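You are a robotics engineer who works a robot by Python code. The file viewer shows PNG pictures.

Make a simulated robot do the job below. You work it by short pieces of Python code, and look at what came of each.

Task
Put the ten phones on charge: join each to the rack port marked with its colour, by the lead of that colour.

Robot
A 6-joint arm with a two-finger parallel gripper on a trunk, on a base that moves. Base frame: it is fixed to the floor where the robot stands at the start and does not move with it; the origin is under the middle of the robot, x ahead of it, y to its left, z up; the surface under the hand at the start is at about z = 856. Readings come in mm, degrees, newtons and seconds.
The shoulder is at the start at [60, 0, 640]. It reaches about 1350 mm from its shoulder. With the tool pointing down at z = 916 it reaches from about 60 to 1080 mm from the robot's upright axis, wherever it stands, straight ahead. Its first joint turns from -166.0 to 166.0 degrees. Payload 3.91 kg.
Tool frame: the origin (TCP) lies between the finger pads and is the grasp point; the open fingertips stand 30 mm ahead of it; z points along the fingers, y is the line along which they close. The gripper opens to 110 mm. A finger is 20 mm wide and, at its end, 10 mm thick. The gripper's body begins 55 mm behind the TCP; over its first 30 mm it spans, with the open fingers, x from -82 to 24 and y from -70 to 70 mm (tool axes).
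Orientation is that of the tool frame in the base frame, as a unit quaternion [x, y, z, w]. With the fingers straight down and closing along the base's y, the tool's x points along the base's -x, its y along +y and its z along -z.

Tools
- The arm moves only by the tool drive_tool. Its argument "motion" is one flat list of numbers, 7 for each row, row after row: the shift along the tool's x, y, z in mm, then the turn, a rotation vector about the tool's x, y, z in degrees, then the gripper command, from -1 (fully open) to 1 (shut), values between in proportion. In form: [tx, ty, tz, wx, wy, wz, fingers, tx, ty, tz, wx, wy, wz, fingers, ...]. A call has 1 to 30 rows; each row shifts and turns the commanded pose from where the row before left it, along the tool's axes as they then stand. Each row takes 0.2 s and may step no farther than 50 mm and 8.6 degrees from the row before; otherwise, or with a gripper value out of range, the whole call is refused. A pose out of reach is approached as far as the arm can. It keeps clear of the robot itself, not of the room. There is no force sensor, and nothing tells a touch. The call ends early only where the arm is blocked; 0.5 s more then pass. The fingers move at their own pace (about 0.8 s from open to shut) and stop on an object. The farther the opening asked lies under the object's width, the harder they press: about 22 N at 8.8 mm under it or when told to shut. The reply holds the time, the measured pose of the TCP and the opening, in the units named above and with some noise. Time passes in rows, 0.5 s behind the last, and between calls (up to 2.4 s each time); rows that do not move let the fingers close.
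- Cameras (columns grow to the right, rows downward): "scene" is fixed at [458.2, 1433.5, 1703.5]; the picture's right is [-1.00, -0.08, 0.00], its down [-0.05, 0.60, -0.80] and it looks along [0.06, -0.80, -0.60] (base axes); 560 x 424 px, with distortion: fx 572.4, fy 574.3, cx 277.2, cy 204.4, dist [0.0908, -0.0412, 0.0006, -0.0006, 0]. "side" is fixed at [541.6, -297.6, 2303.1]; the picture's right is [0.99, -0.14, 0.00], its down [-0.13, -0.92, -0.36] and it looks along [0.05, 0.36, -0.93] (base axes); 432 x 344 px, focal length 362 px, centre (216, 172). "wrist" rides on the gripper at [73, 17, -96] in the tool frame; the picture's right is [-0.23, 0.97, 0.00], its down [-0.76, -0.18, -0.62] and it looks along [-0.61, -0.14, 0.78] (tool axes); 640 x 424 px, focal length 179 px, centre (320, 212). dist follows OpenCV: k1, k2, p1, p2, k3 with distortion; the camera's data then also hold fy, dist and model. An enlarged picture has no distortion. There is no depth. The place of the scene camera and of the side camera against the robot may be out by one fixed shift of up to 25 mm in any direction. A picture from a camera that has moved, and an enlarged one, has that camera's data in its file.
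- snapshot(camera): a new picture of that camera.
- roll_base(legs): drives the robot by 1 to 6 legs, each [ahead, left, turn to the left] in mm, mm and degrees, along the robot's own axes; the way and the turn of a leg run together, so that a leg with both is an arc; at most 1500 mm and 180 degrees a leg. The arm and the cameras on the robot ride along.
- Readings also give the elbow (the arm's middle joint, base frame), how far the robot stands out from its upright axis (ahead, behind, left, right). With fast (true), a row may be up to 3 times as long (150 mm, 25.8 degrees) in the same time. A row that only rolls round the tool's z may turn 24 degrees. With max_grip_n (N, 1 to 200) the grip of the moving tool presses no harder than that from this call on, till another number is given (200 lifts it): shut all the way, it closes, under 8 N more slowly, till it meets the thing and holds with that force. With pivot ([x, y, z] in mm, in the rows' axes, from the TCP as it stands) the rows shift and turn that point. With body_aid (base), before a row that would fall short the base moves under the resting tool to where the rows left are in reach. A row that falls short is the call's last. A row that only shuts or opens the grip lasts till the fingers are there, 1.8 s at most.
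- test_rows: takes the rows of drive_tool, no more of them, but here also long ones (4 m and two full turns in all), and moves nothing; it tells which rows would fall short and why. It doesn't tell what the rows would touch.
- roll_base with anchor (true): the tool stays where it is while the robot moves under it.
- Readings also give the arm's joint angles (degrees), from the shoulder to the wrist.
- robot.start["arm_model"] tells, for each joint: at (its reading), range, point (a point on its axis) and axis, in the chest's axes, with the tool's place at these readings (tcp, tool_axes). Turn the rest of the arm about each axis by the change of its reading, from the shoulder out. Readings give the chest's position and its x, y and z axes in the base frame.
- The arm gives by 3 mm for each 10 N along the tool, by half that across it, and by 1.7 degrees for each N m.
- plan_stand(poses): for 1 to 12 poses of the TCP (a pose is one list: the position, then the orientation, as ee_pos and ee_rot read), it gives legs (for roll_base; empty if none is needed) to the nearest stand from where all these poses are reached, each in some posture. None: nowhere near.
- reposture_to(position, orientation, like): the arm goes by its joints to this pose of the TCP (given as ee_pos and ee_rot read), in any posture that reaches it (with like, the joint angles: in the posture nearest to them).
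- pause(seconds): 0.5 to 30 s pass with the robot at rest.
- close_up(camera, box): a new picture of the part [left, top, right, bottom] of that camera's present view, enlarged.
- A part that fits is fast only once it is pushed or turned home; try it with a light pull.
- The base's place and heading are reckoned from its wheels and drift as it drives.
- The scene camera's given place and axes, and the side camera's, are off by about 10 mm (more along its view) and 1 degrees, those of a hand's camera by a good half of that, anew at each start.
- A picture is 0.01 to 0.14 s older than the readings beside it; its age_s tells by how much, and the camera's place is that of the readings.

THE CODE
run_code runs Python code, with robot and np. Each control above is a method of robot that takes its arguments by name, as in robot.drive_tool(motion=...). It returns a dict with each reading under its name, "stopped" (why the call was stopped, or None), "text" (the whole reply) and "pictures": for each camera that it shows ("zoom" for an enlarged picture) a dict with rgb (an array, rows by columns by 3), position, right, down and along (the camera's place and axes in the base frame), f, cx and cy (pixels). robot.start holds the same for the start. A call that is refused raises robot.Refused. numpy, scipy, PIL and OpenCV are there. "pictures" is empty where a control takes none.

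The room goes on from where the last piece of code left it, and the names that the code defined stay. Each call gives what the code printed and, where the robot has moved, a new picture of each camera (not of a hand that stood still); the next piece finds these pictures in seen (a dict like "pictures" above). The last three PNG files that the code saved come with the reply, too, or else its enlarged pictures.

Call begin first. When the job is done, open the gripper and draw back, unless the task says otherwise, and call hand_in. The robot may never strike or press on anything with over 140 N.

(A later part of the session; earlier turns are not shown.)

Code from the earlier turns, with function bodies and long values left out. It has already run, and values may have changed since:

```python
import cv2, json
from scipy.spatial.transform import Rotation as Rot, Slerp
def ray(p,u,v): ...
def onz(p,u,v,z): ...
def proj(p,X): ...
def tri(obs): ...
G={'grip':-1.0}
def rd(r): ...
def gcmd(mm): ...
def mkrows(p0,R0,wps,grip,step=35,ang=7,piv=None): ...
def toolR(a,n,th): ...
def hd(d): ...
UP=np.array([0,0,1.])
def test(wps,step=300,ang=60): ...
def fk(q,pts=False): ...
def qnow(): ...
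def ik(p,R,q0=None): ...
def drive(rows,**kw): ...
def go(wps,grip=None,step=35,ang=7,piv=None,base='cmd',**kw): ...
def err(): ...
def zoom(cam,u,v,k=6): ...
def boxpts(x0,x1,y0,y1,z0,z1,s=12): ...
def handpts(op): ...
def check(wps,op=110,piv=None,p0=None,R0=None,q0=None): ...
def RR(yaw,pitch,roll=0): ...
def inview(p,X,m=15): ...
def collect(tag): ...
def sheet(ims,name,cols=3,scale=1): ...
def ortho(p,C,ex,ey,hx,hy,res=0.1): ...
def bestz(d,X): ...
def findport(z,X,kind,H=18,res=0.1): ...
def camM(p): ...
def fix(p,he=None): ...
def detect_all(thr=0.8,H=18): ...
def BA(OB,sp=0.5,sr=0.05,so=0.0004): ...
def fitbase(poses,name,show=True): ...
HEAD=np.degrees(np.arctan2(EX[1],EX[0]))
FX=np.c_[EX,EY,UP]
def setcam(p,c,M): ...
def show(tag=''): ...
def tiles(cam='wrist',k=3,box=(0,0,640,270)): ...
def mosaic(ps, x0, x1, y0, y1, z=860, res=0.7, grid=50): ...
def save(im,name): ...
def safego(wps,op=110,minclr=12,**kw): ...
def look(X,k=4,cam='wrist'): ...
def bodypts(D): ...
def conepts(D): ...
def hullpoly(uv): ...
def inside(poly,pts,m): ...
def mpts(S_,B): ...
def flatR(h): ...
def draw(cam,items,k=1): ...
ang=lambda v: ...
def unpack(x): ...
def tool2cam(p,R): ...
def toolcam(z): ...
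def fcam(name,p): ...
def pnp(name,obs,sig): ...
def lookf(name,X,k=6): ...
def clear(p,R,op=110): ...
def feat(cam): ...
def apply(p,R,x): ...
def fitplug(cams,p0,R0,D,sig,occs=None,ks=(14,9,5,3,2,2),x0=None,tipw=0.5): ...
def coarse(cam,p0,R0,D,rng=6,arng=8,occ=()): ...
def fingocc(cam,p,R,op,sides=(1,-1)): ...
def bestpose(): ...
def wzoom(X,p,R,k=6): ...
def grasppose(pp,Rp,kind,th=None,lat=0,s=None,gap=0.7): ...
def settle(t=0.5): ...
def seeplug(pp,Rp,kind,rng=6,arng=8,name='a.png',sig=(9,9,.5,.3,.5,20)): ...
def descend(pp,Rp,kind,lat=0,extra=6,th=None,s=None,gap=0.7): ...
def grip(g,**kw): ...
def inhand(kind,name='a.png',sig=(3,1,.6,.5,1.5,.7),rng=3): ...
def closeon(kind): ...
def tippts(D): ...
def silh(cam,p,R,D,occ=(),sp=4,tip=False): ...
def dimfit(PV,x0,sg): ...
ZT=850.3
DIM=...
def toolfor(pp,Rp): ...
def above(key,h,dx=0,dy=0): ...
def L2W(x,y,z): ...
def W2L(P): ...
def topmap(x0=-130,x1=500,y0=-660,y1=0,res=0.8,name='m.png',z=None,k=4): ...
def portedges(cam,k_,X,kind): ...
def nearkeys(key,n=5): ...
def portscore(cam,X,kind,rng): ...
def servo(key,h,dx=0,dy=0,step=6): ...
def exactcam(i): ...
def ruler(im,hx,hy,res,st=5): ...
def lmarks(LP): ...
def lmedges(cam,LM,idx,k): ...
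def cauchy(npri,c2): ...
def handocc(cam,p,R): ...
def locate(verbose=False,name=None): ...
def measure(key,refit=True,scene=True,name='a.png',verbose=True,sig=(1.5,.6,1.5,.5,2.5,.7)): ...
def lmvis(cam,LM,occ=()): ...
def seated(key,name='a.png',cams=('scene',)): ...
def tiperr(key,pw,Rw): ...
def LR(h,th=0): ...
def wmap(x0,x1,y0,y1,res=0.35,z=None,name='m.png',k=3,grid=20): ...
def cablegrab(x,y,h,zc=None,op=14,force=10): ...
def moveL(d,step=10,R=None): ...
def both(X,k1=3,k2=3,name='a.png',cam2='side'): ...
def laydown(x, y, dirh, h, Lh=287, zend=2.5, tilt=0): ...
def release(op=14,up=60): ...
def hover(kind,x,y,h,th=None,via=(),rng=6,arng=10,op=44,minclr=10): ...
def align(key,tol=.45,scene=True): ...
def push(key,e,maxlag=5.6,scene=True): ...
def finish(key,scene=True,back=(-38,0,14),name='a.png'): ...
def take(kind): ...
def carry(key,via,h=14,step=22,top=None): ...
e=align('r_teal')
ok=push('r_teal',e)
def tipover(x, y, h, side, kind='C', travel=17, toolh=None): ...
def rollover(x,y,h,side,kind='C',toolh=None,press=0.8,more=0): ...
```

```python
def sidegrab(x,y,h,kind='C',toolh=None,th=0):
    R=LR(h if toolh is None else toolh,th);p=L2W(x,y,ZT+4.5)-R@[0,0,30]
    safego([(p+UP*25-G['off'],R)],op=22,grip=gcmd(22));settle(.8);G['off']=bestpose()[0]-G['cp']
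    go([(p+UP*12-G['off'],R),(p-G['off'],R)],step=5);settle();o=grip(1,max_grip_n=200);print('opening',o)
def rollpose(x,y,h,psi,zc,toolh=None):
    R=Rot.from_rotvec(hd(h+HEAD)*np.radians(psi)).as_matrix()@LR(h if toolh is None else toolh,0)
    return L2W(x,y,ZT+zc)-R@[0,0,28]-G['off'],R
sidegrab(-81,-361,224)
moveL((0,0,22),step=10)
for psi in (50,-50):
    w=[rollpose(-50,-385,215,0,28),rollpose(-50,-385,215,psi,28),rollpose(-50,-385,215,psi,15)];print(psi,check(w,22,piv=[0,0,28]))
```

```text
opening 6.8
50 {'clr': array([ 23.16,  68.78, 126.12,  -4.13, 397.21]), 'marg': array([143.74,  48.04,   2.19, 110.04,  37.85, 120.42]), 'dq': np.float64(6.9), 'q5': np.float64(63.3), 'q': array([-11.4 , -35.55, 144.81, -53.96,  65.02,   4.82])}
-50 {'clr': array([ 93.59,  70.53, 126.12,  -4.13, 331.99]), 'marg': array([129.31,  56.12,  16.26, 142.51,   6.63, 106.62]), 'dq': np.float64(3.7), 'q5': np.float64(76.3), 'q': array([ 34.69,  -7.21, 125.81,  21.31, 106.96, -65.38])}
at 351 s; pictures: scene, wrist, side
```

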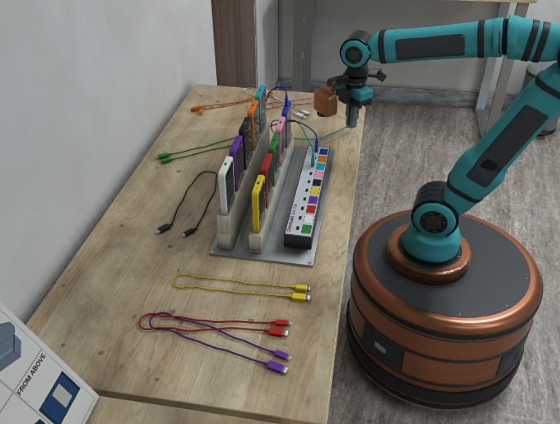

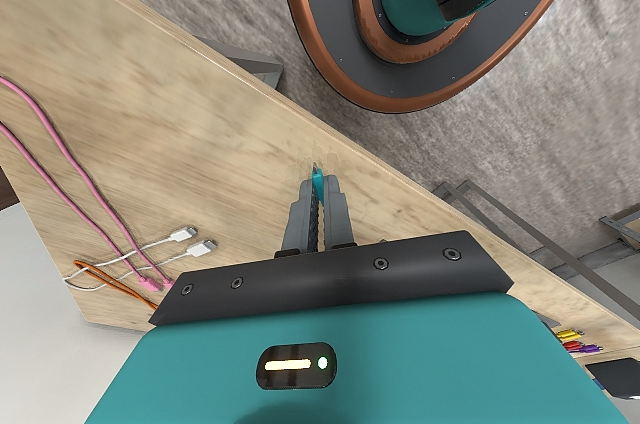

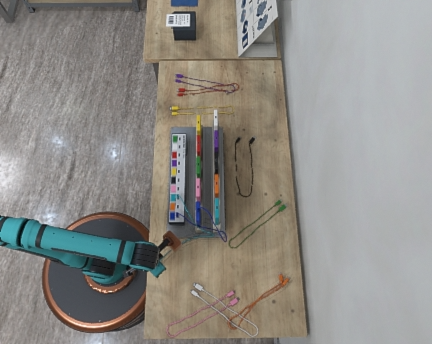

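```python
pv=[0,0,28]
safego([rollpose(-35,-390,215,0,30),rollpose(-35,-390,215,52,30),rollpose(-35,-390,215,52,17)],op=14,piv=pv,step=15,ang=5,minclr=-2);settle(1.5)
topmap(-130,250,-450,-130,res=.7,name='a.png')
grip(gcmd(13));settle(.5)
go([(G['cp']-G['cR'][:,2]*25,G['cR'])],step=6)
safego([(L2W(-30,-385,945),LR(215,10))],op=14,minclr=-2);go([(G['cp'],G['cR'])]*3,grip=gcmd(60));settle(.8)
wmap(-100,30,-440,-330,res=.25)
```

```text
at 363 s; pictures: scene, wrist, side, a.png, m.png
```

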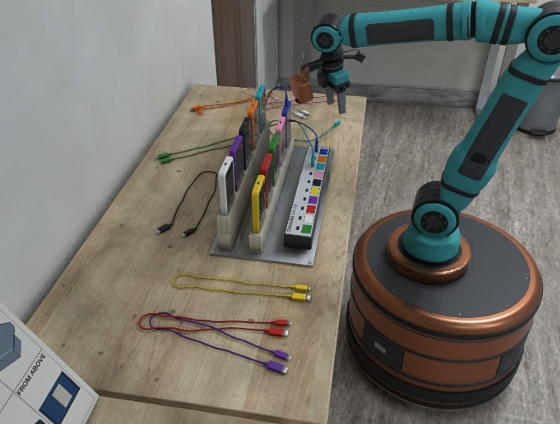

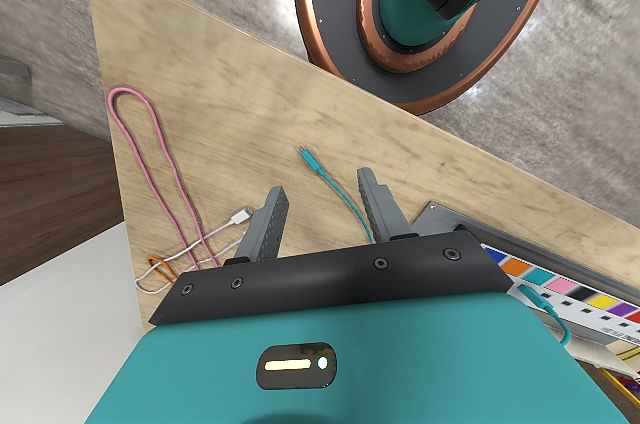

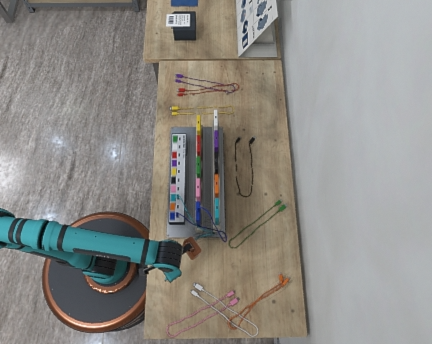

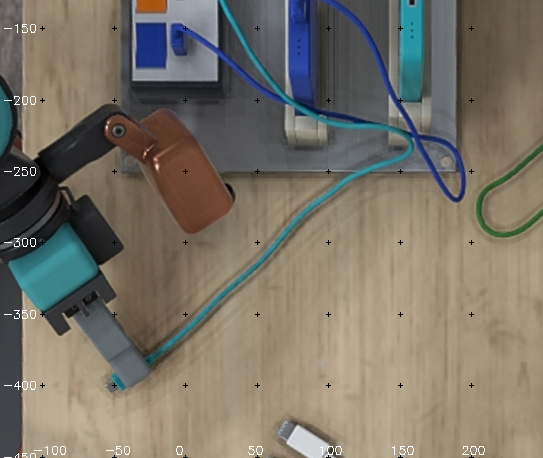

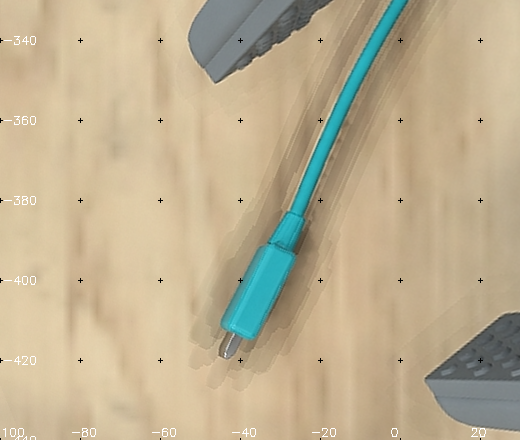

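```python
def replace(x,y,h,psi,back=25,toolh=None):
    pv=[0,0,28];zc=17 if abs(psi)>30 else 9
    safego([rollpose(x,y,h,0,28,toolh),rollpose(x,y,h,psi,28,toolh),rollpose(x,y,h,psi,zc,toolh)],op=14,piv=pv,step=15,ang=5,minclr=-2);settle(1.5)
    grip(gcmd(DIM['A']['T']+6));settle(.5)
    go([(G['cp']-G['cR'][:,2]*back,G['cR'])],step=6)
    safego([(L2W(x,y,940),LR(h if toolh is None else toolh,10))],op=14,minclr=-2);go([(G['cp'],G['cR'])]*3,grip=gcmd(60));settle(.8)
sidegrab(-35,-401,245);moveL((0,0,22),step=10)
replace(0,-470,250,45)
wmap(-60,60,-520,-420,res=.25)
save(lookf('side',L2W(60,-330,880),4)['rgb'],'a.png')
```

```text
opening 7.0
at 385 s; pictures: scene, wrist, side, m.png, a.png
```

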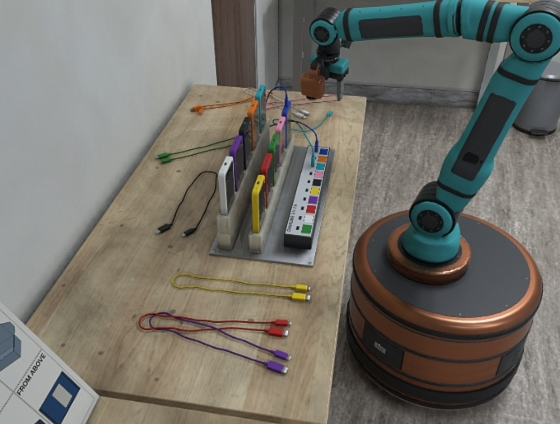

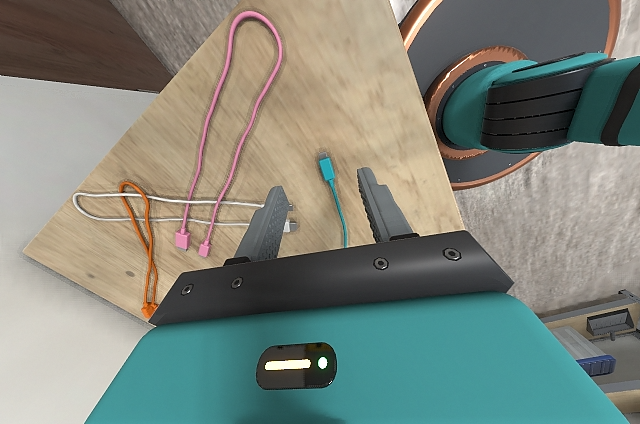

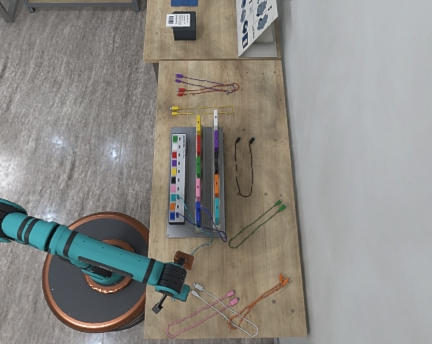

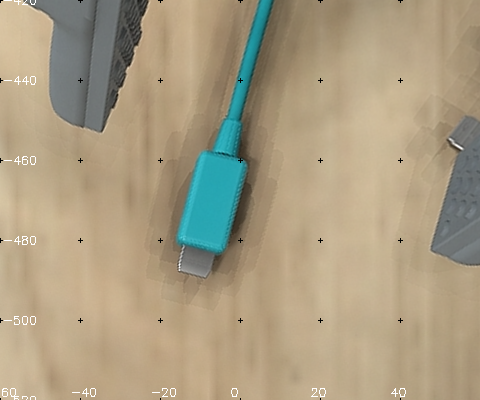

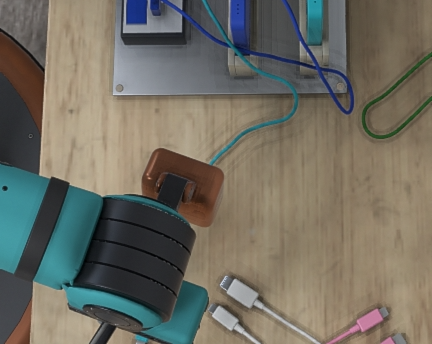

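```python
def pick(kind,x,y,h,lat=0,extra=8,via=(),th=None,rng=6,arng=10,s=None,op=44):
    hover(kind,x,y,h,th=th,via=via,rng=rng,arng=arng,op=op)
    assert G['fit']['inl']>.55,'poor fit'
    p3,R3=descend(*G['pl'],kind,lat=lat,extra=extra,th=th,s=s)
    p,R=bestpose();hgt=(p+R@[-10,0,30])[2]-G.get('zp',ZT)
    assert hgt<2.4,'finger high %.1f'%hgt
    take(kind)
pick('C',-7,-470,258)
carry('p_teal',[(L2W(20,-440,1000),LR(230,0)),(L2W(80,-340,1120),LR(190,-40)),(L2W(130,-230,1150),LR(180,-60))],top=35)
e=align('p_teal');both(L2W(100,-220,1020),3,3,name='b.png')
```

```text
plug [ 392.33 -210.99  854.37] -111.7 {'n': 143, 'inl': 0.99, 'med': 0.11, 'x': array([ 0.44, -1.28,  0.14, -0.04,  0.07, -3.07])} off [-1.68  3.29 -0.36]
local [  -7.73 -470.31  854.38] -105.1
plug [ 393.09 -211.67  854.26] -111.9 {'n': 141, 'inl': 0.87, 'med': 0.18, 'x': array([ 0.35,  0.96,  0.03,  0.  ,  0.01, -0.16])} off [-0.12  1.66 -0.81]
plug [ 393.47 -211.66  854.49] -111.4 {'n': 165, 'inl': 0.95, 'med': 0.15, 'x': array([-0.14,  0.35,  0.26, -0.04,  0.07,  0.51])} off [-0.4   2.01 -0.89]
open 19.9 corner in plug frame [ 1.51 -0.67  0.26]
in hand [11.44  0.35 37.08] tilt 27.0 {'n': 147, 'inl': 0.86, 'med': 0.21, 'x': array([ 0.13, -0.35,  0.05, -0.07, -0.74, -0.46])} open 11.5
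loc {'n': 33, 'inl': 1.0, 'med': 0.05, 'x': array([-0.33,  0.62,  0.32, -0.01, -0.  ,  0.01])}
fit {'n': 180, 'inl': 0.76, 'med': 0.26, 'x': array([ 0.08,  0.26, -0.81, -0.09, -0.21,  0.38])} rel [11.14  0.09 37.84] 26.8
tip err x,y,height [ 2.97  1.12 13.02] angles [-0.22  0.3   0.61] off [-1.16  1.81  1.64] open 11.5
tip err x,y,height [-0.38  0.02  3.7 ] angles [-0.24  0.1   0.04] off [-1.68  2.03  1.29] open 11.5
tip err x,y,height [-0.31 -0.03  1.59] angles [-0.27  0.16  0.12] off [-1.94  2.08  0.9 ] open 11.5
at 403 s; pictures: scene, wrist, side, a.png, b.png
```

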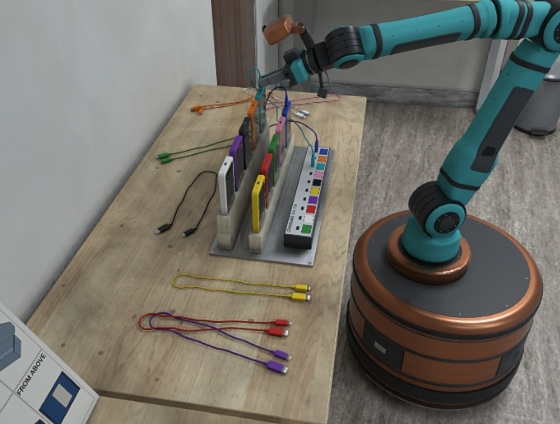

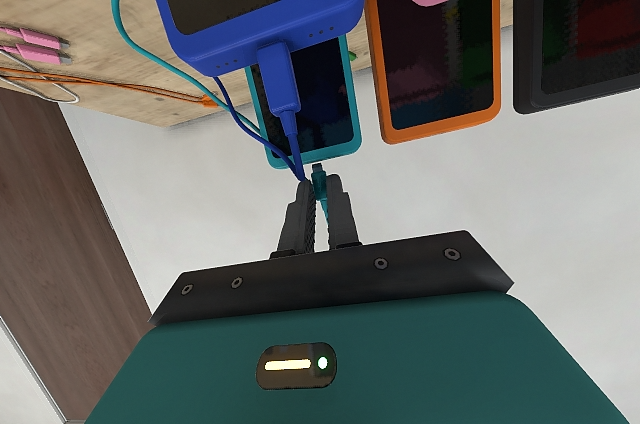

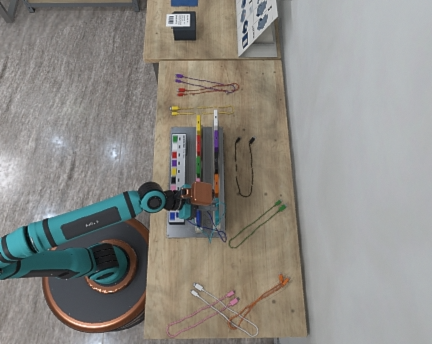

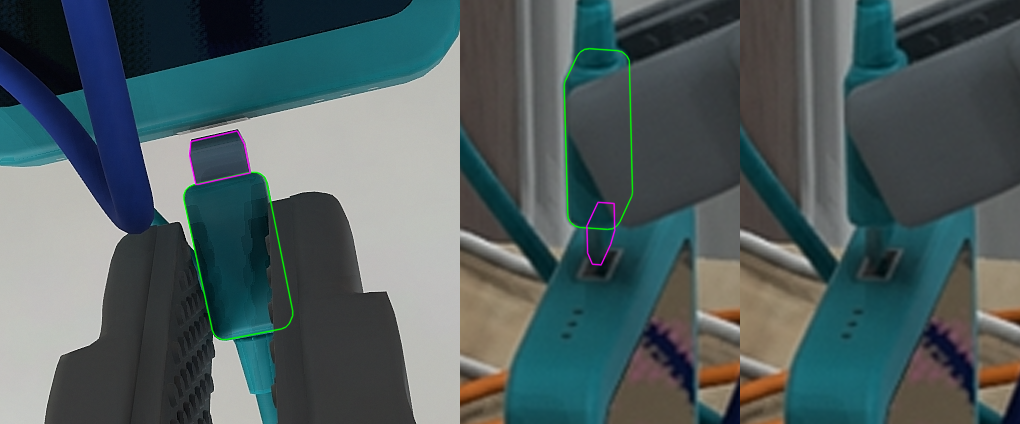

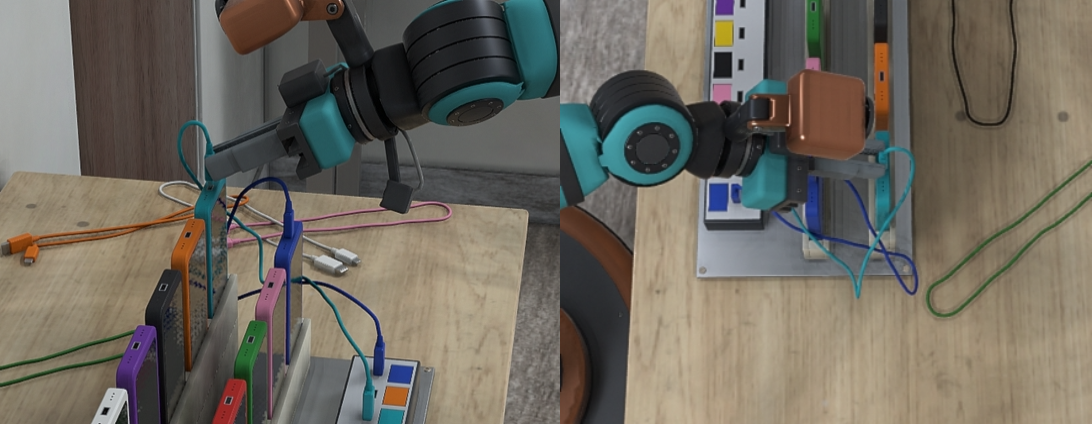

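```python
ok=push('p_teal',e)
if ok:
    finish('p_teal',back=(-30,0,28))
    safego([(L2W(-40,-200,1180),LR(180,-50)),(L2W(-60,-100,1180),LR(180,-50))],op=20)
    topmap(-130,500,-660,-50,res=.7)
```

```text
tip err x,y,height [-0.14 -0.21 -0.85] angles [-0.24 -0.25  0.26] off [-2.34  1.88  2.81] open 11.5
NOT ENTERED
at 406 s; pictures: scene, wrist, side, a.png
```

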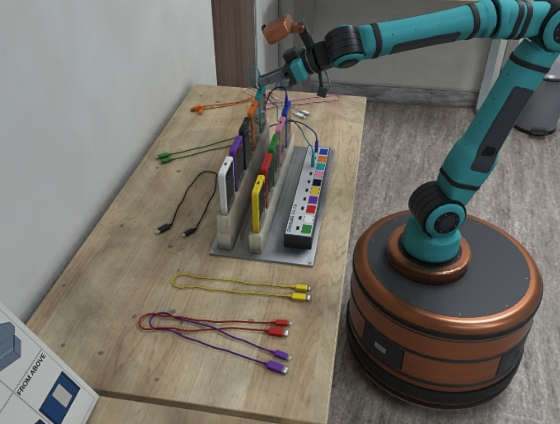

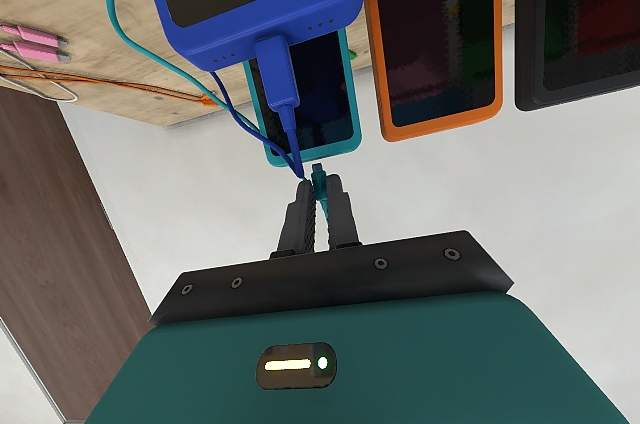

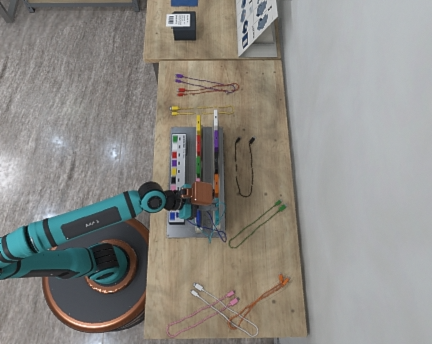

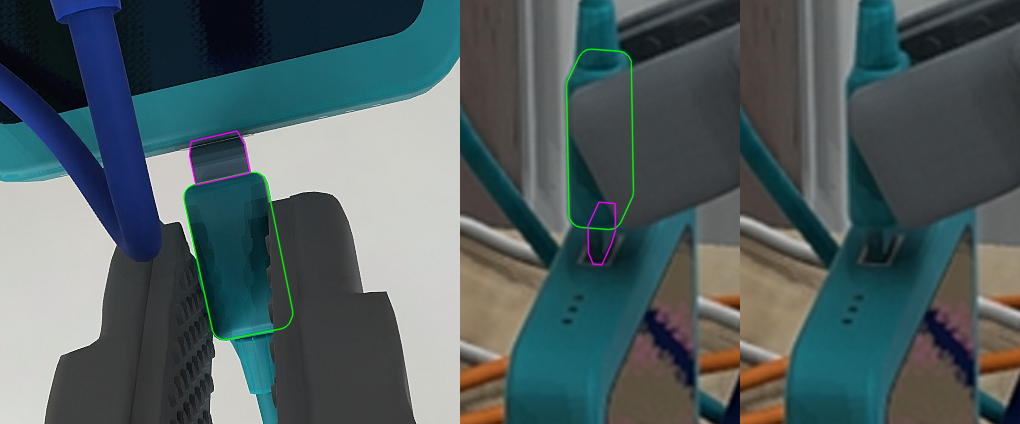

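```python
def push(key,e,maxlag=5.6,scene=True):
    l=DIM[G['kind']]['l'];z0=G['off'][2];r0=G['rel'][0].copy()
    go([(G['cp']-UP*(e[2]+3)-FX@np.r_[e[:2],0]*.5,G['cR'])],step=1);settle();e,a=measure(key,verbose=False,scene=scene)
    if e[2]>-1.2:
        go([(G['cp']-UP*1.8,G['cR'])],step=1);settle();e,a=measure(key,verbose=False,scene=scene)
        if e[2]>-1.25: print('NOT ENTERED');go([(G['cp']+UP*8,G['cR'])],step=2);settle();return False
    for i in range(9):
        lag=G['off'][2]-z0;slip=(r0-G['rel'][0])@G['rel'][1][:,0]
        if lag>maxlag+(1.2 if e[2]>-l+.4 else 0) or slip>1.2 or (e[2]<-l+.1 and lag>4.2): break
        st=float(np.clip(maxlag+1-lag,1.2,2.5));go([(G['cp']-UP*st,G['cR'])],step=1);settle();e,a=measure(key,verbose=False,scene=scene)
    G['lag']=G['off'][2]-z0;print('end: proud by %.2f, lag %.1f, slip %.2f'%(e[2]+l,G['lag'],(r0-G['rel'][0])@G['rel'][1][:,0]));return e[2]<-l+.45
measure('p_teal',verbose=False,name=None);e=align('p_teal')
ok=push('p_teal',e)
if ok:
    finish('p_teal',back=(-30,0,28))
    safego([(L2W(-40,-200,1180),LR(180,-50)),(L2W(-60,-100,1180),LR(180,-50))],op=20)
    topmap(-130,500,-660,-50,res=.7)
```

```text
tip err x,y,height [ 0.72 -0.2   3.21] angles [-0.29  0.11  0.32] off [-1.13  1.8   1.09] open 11.5
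tip err x,y,height [-1.21  0.28  3.81] angles [ 0.24  0.31 -0.09] off [-2.18  2.17  1.02] open 11.5
tip err x,y,height [0.27 0.03 2.17] angles [-0.29 -0.25  0.05] off [-1.8   2.24  1.11] open 11.5
tip err x,y,height [ 0.21 -0.36 -1.18] angles [-0.4  -0.59  0.14] off [-2.26  2.01  2.7 ] open 11.5
tip err x,y,height [-0.48 -0.43 -2.02] angles [-0.29 -0.64  0.18] off [-2.99  1.98  3.53] open 11.5
tip err x,y,height [-0.19 -0.38 -2.87] angles [-0.32 -0.7   0.26] off [-2.66  1.96  5.16] open 11.5
tip err x,y,height [-0.35 -0.28 -5.64] angles [-0.27 -0.38  0.35] off [-2.61  2.03  4.87] open 11.5
tip err x,y,height [-0.03 -0.33 -6.27] angles [-0.33 -0.43  0.43] off [-2.7   2.1   6.33] open 11.5
end: proud by -0.02, lag 5.2, slip 0.27
pull: tip err x,y,height [ 1.2  -0.6  -6.27] angles [-0.41  0.31  0.53] off [-1.1   1.67  0.45] open 11.5
p_teal front face [-0.24 -0.32 -0.21] angles [-0.03 -0.16  0.7 ] 0.96
at 427 s; pictures: scene, wrist, side, a.png, m.png
```

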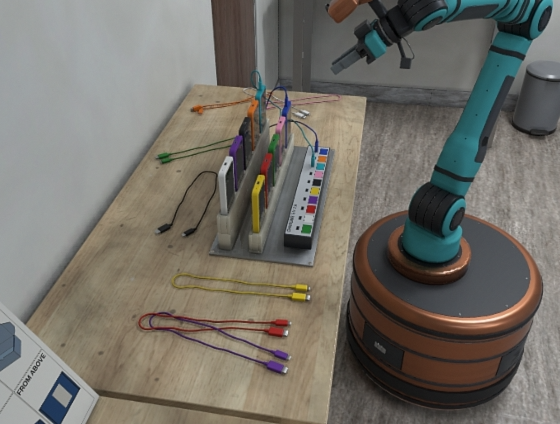

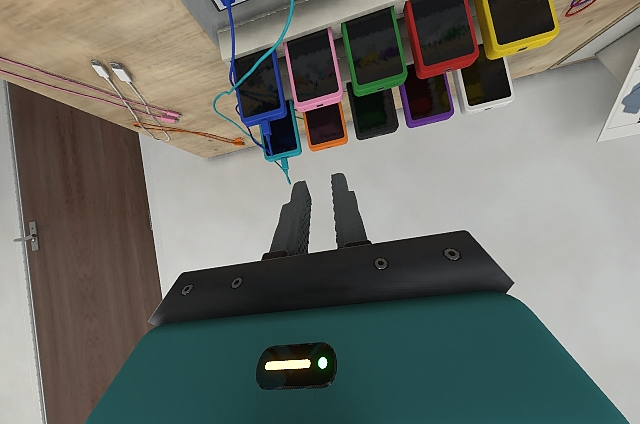

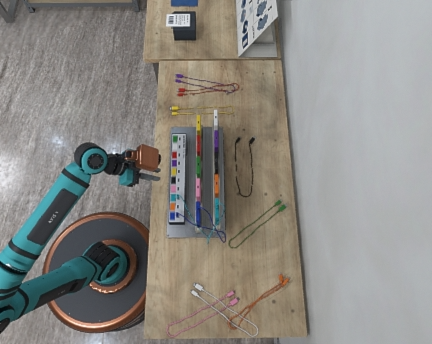

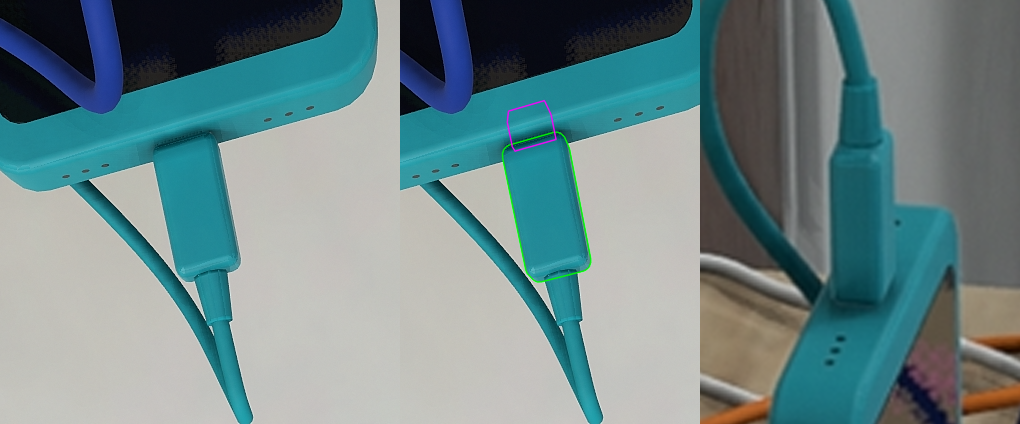

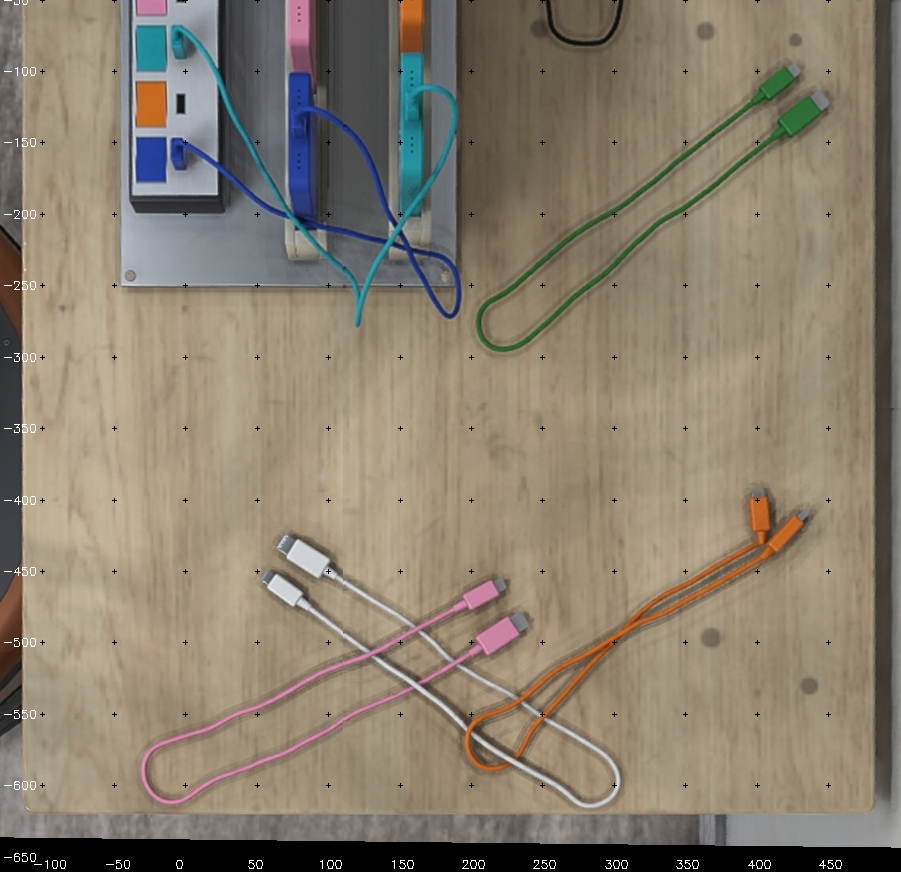

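```python
safego([(L2W(-40,-350,1150),LR(180,-20)),(L2W(240,-550,1000),LR(180,0)),(L2W(260,-550,950),LR(180,10))],op=110,grip=-1);settle(.8)
wmap(140,340,-625,-470,res=.3,name='a.png')
safego([(L2W(-20,-590,950),LR(117,0))]);settle(.8)
wmap(-60,40,-625,-545,res=.25)
```

```text
at 437 s; pictures: scene, wrist, side, a.png, m.png
```

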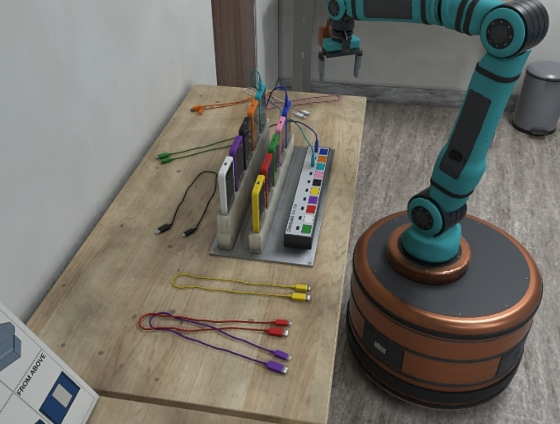

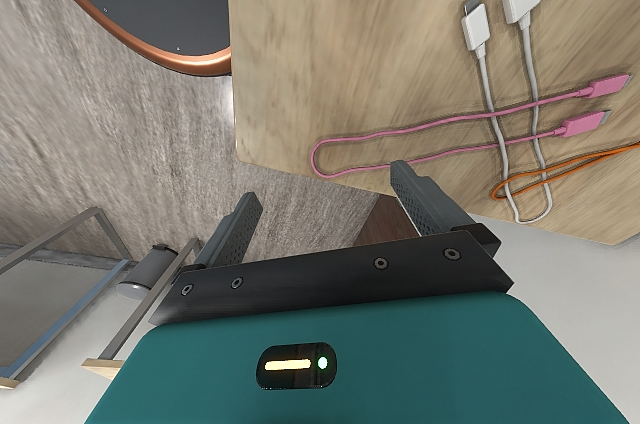

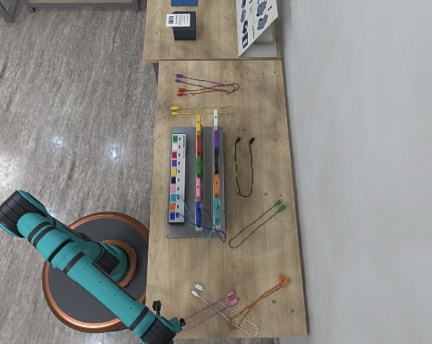

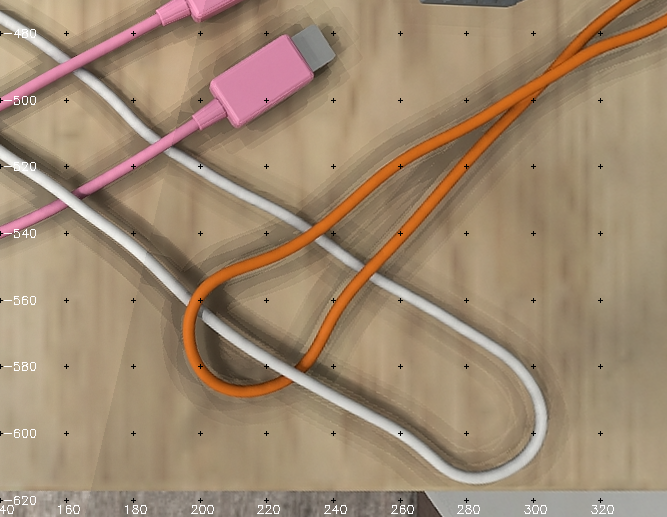

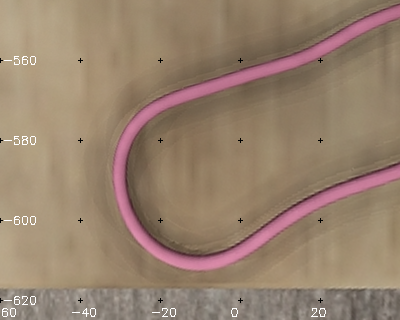

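```python
cablegrab(-28.5,-597,113)
wps=[(L2W(-20,-593,900),LR(113,0)),(L2W(20,-575,990),LR(113,0)),(L2W(80,-545,1080),LR(113,0)),(L2W(130,-520,1130),LR(113,0)),(L2W(120,-520,1185),LR(113,0))]
safego(wps,op=3,step=18,minclr=-3);settle(1.5);both(L2W(140,-520,920),3.5,3.5,cam2='wrist')
```

```text
at [ -29.29 -595.5   851.58]
opening 3.2
at 451 s; pictures: scene, wrist, side, a.png
```

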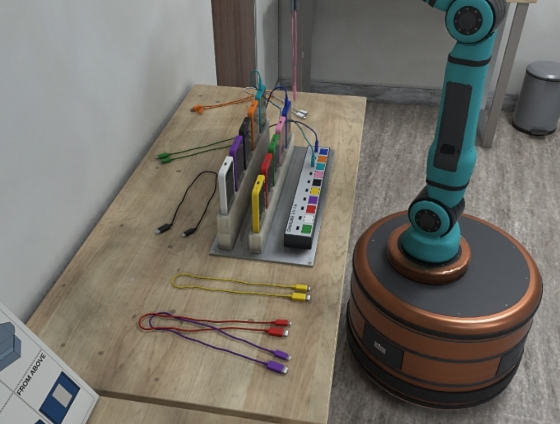

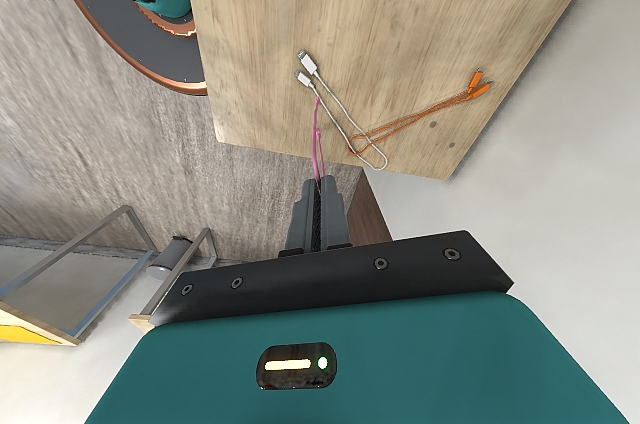

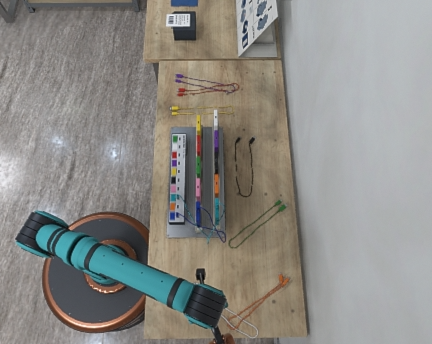

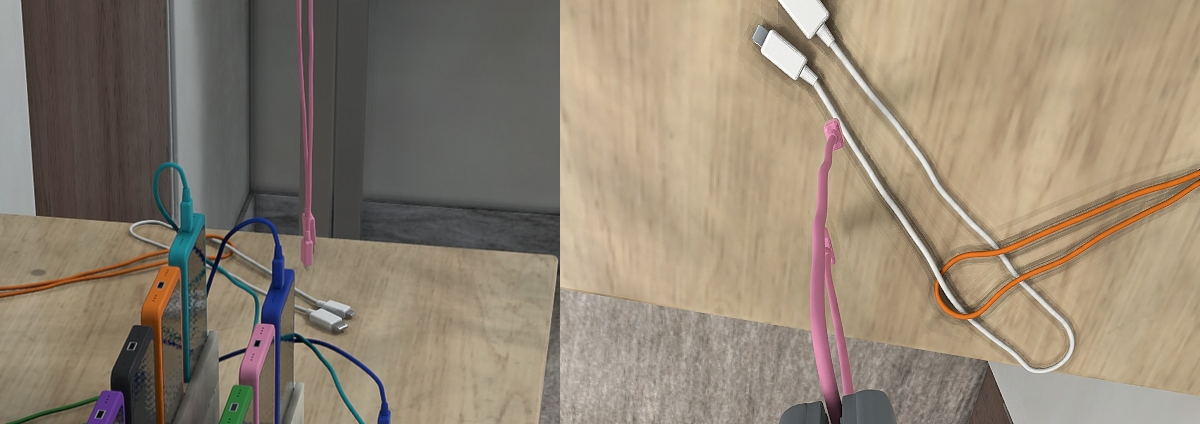

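```python
def laydown(x,y,dirh,h,Lh=287,zend=2.5,tilt=0):
    d=np.array([np.cos(np.radians(dirh)),np.sin(np.radians(dirh))]);wps=[]
    for s,hh in ((0,Lh+10),(14,Lh-3),(48,Lh-18),(104,Lh-62),(Lh-58,95),(Lh-18,35),(Lh-4,zend+4),(Lh-2,zend)):
        R=LR(h,tilt*max(0,hh-100)/190);wps.append((L2W(x+d[0]*s,y+d[1]*s,ZT+hh)-R@[0,0,30]-G['off'],R))
    return wps
G['off']=np.array([-1.8,1,1.5])
w1=[(L2W(60,-450,1200),LR(190,0)),(L2W(15,-372,1200),LR(270,0))]
safego(w1,op=3,step=20,ang=5);settle(3)
safego(laydown(15,-372,0,270),op=3,step=18,minclr=-2);settle(1)
release()
safego([(L2W(280,-400,1100),LR(220,0)),(L2W(100,-420,1180),LR(180,-20)),(L2W(-70,-300,1180),LR(180,-40)),(L2W(-70,-100,1180),LR(180,-50))],op=14)
topmap(-130,500,-640,-200,res=.7)
```

```text
at 480 s; pictures: scene, wrist, side, m.png
```

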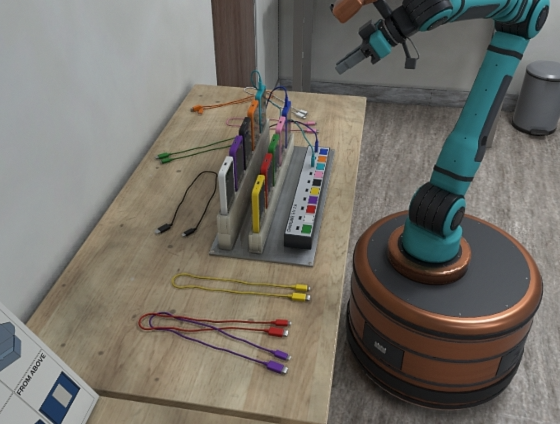

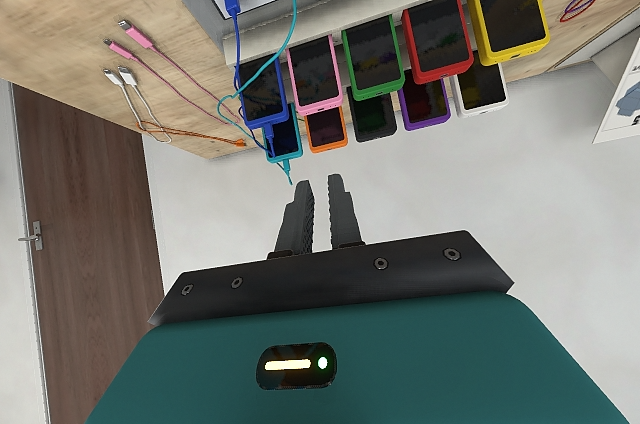

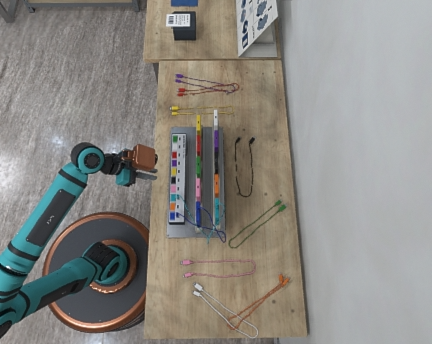

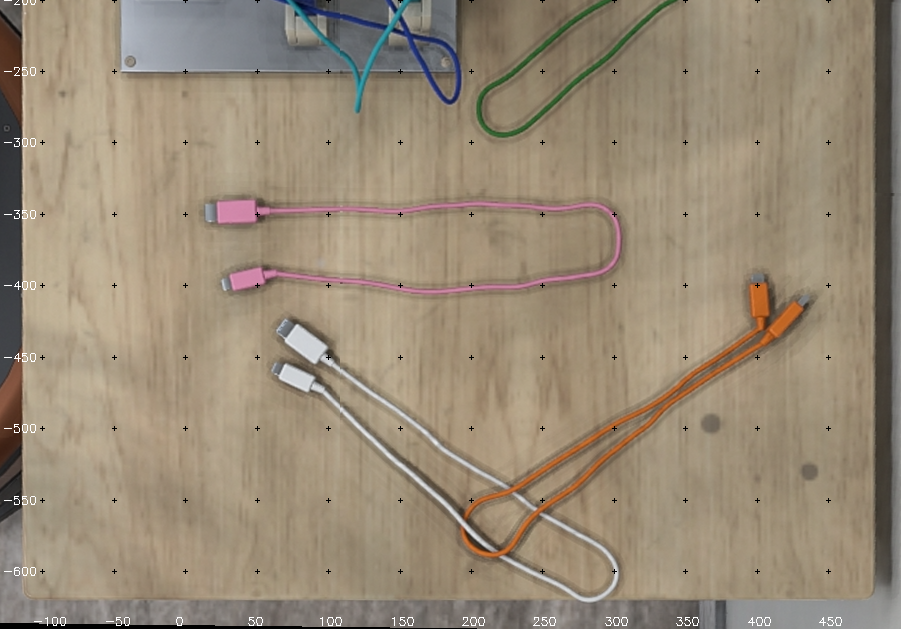

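```python
pick('A',36,-348,181,via=[(L2W(-50,-300,1130),LR(180,-30)),(L2W(20,-350,1020),LR(180,0))])
carry('r_pink',[(L2W(20,-335,985),LR(180,-5)),(L2W(-20,-255,1025),LR(180,-45)),(L2W(-25,-100,1025),LR(180,-60))],top=55)
e=align('r_pink');both(L2W(50,-250,920),3,3,name='b.png')
```

```text
plug [440.08 -83.06 855.  ] 175.5 {'n': 183, 'inl': 0.92, 'med': 0.18, 'x': array([ 0.4 ,  0.87,  0.22, -0.08,  0.26,  1.13])} off [-0.02  3.13  1.  ]
local [  35.6  -348.6   855.06] 182.1
plug [440.21 -82.51 854.76] 175.6 {'n': 200, 'inl': 0.95, 'med': 0.14, 'x': array([-0.09, -0.56, -0.02, -0.02,  0.06,  0.09])} off [-0.33  3.62  0.84]
plug [439.98 -82.67 854.78] 175.5 {'n': 217, 'inl': 0.95, 'med': 0.12, 'x': array([ 0.22,  0.17,  0.01, -0.02,  0.05, -0.04])} off [ 0.72  2.62 -0.08]
open 24.1 corner in plug frame [ 3.67  0.75 -0.39]
in hand [13.54 -0.25 36.78] tilt 27.1 {'n': 199, 'inl': 0.9, 'med': 0.27, 'x': array([-0.12,  0.25,  0.34,  0.13, -1.2 ,  0.92])} open 14.9
loc {'n': 171, 'inl': 0.89, 'med': 0.14, 'x': array([-0.28,  0.27, -0.07,  0.06, -0.01, -0.  ])}
fit {'n': 250, 'inl': 0.78, 'med': 0.34, 'x': array([ 0.17, -0.03, -0.76, -0.07, -1.06, -0.52])} rel [13.34 -0.22 37.53] 26.1
tip err x,y,height [ 1.58  1.68 13.29] angles [0.65 1.12 0.26] off [-2.32  2.26  1.98] open 14.8
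tip err x,y,height [ 0.98 -0.28  4.41] angles [ 0.35 -0.2   0.16] off [-1.48  1.64  2.38] open 14.8
tip err x,y,height [-0.62  0.72  1.49] angles [ 0.01 -0.52 -0.32] off [-2.1   2.6   1.73] open 14.8
tip err x,y,height [-1.17 -0.58  1.56] angles [-0.04  0.61  0.01] off [-3.14  2.11  1.52] open 14.8
tip err x,y,height [0.61 0.11 1.79] angles [ 0.09 -0.07 -0.01] off [-2.7   2.17  1.81] open 14.8
tip err x,y,height [0.65 0.14 1.8 ] angles [ 0.14 -0.11 -0.01] off [-2.07  2.23  2.  ] open 14.8
tip err x,y,height [-0.42 -0.34  0.9 ] angles [ 0.05 -0.46  0.05] off [-2.02  1.75  1.26] open 14.8
at 506 s; pictures: scene, wrist, side, a.png, b.png
```

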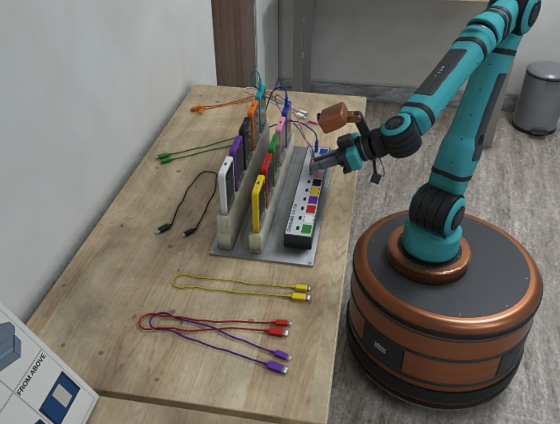

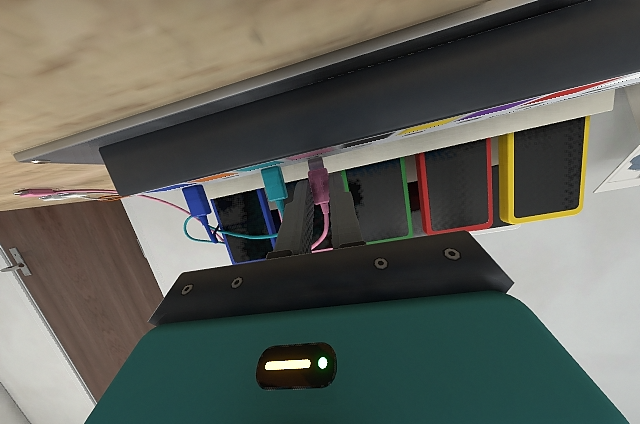

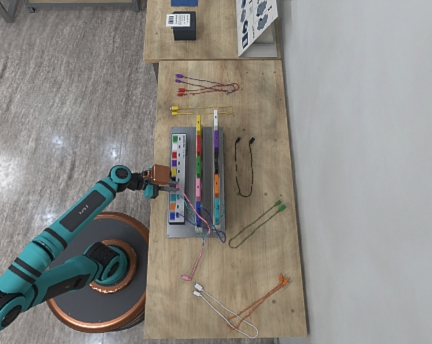

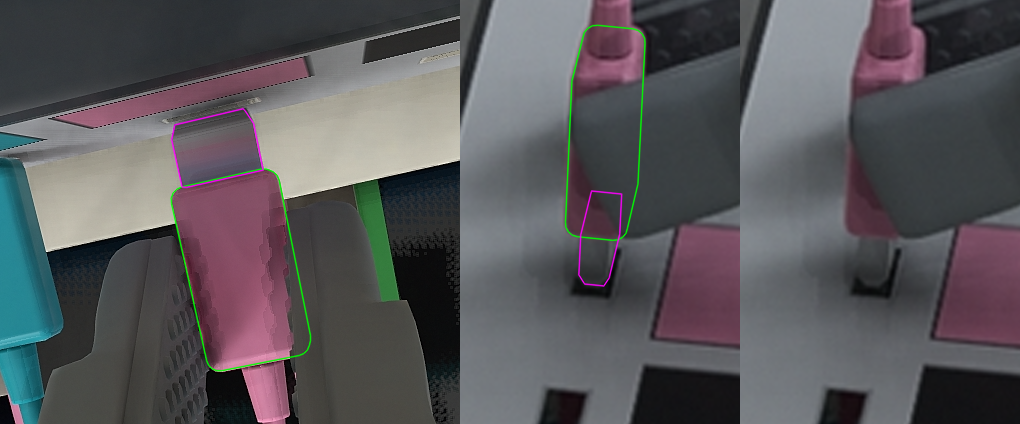

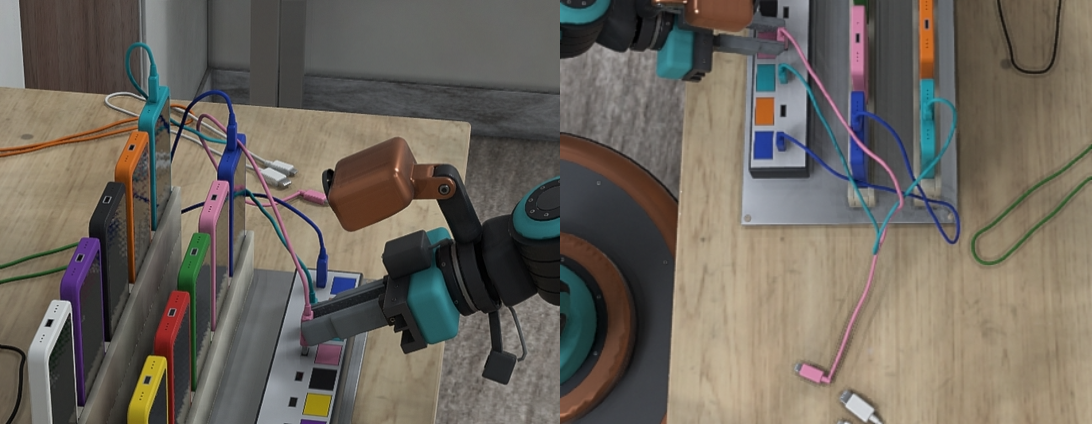

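```python
ok=push('r_pink',e)
if ok:
    finish('r_pink')
    safego([(L2W(-70,-100,1060),LR(180,-50)),(L2W(-60,-330,1060),LR(180,-30)),(L2W(40,-400,985),LR(215,-20))],op=110,grip=-1);settle(.8)
    p,R=bestpose();save(np.hstack([wzoom(L2W(115,-255,975),p,R,2)['rgb'],cv2.resize(lookf('side',L2W(115,-240,975),6)['rgb'],(532,424))]),'b.png')
```

```text
tip err x,y,height [-0.22  0.18 -1.38] angles [ 0.08 -0.39  0.07] off [-2.27  2.16  2.84] open 14.8
tip err x,y,height [-0.35  0.25 -3.41] angles [ 0.19 -0.57  0.02] off [-2.23  2.11  3.18] open 14.8
tip err x,y,height [-0.4   0.17 -4.58] angles [ 0.37 -0.65  0.01] off [-2.59  2.02  4.41] open 14.8
tip err x,y,height [-0.4   0.23 -5.29] angles [ 0.4  -0.69  0.05] off [-2.69  2.07  6.12] open 14.8
tip err x,y,height [-0.16  0.25 -5.83] angles [ 0.35 -1.11  0.13] off [-2.29  1.99  7.42] open 14.8
tip err x,y,height [-0.68  0.22 -9.11] angles [ 0.48 -0.1   0.12] off [-2.79  2.07  5.03] open 14.8
tip err x,y,height [-0.52  0.27 -9.35] angles [ 0.56 -0.41  0.18] off [-2.65  2.    7.13] open 14.8
end: proud by -0.50, lag 5.9, slip 0.27
pull: tip err x,y,height [-0.65  0.26 -6.66] angles [0.15 0.45 0.27] off [-1.69  1.96  3.28] open 14.8
r_pink front face [-0.05 -0.14 -0.16] angles [-0.16 -0.49 -0.49] 0.95
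at 528 s; pictures: scene, wrist, side, a.png, b.png
```

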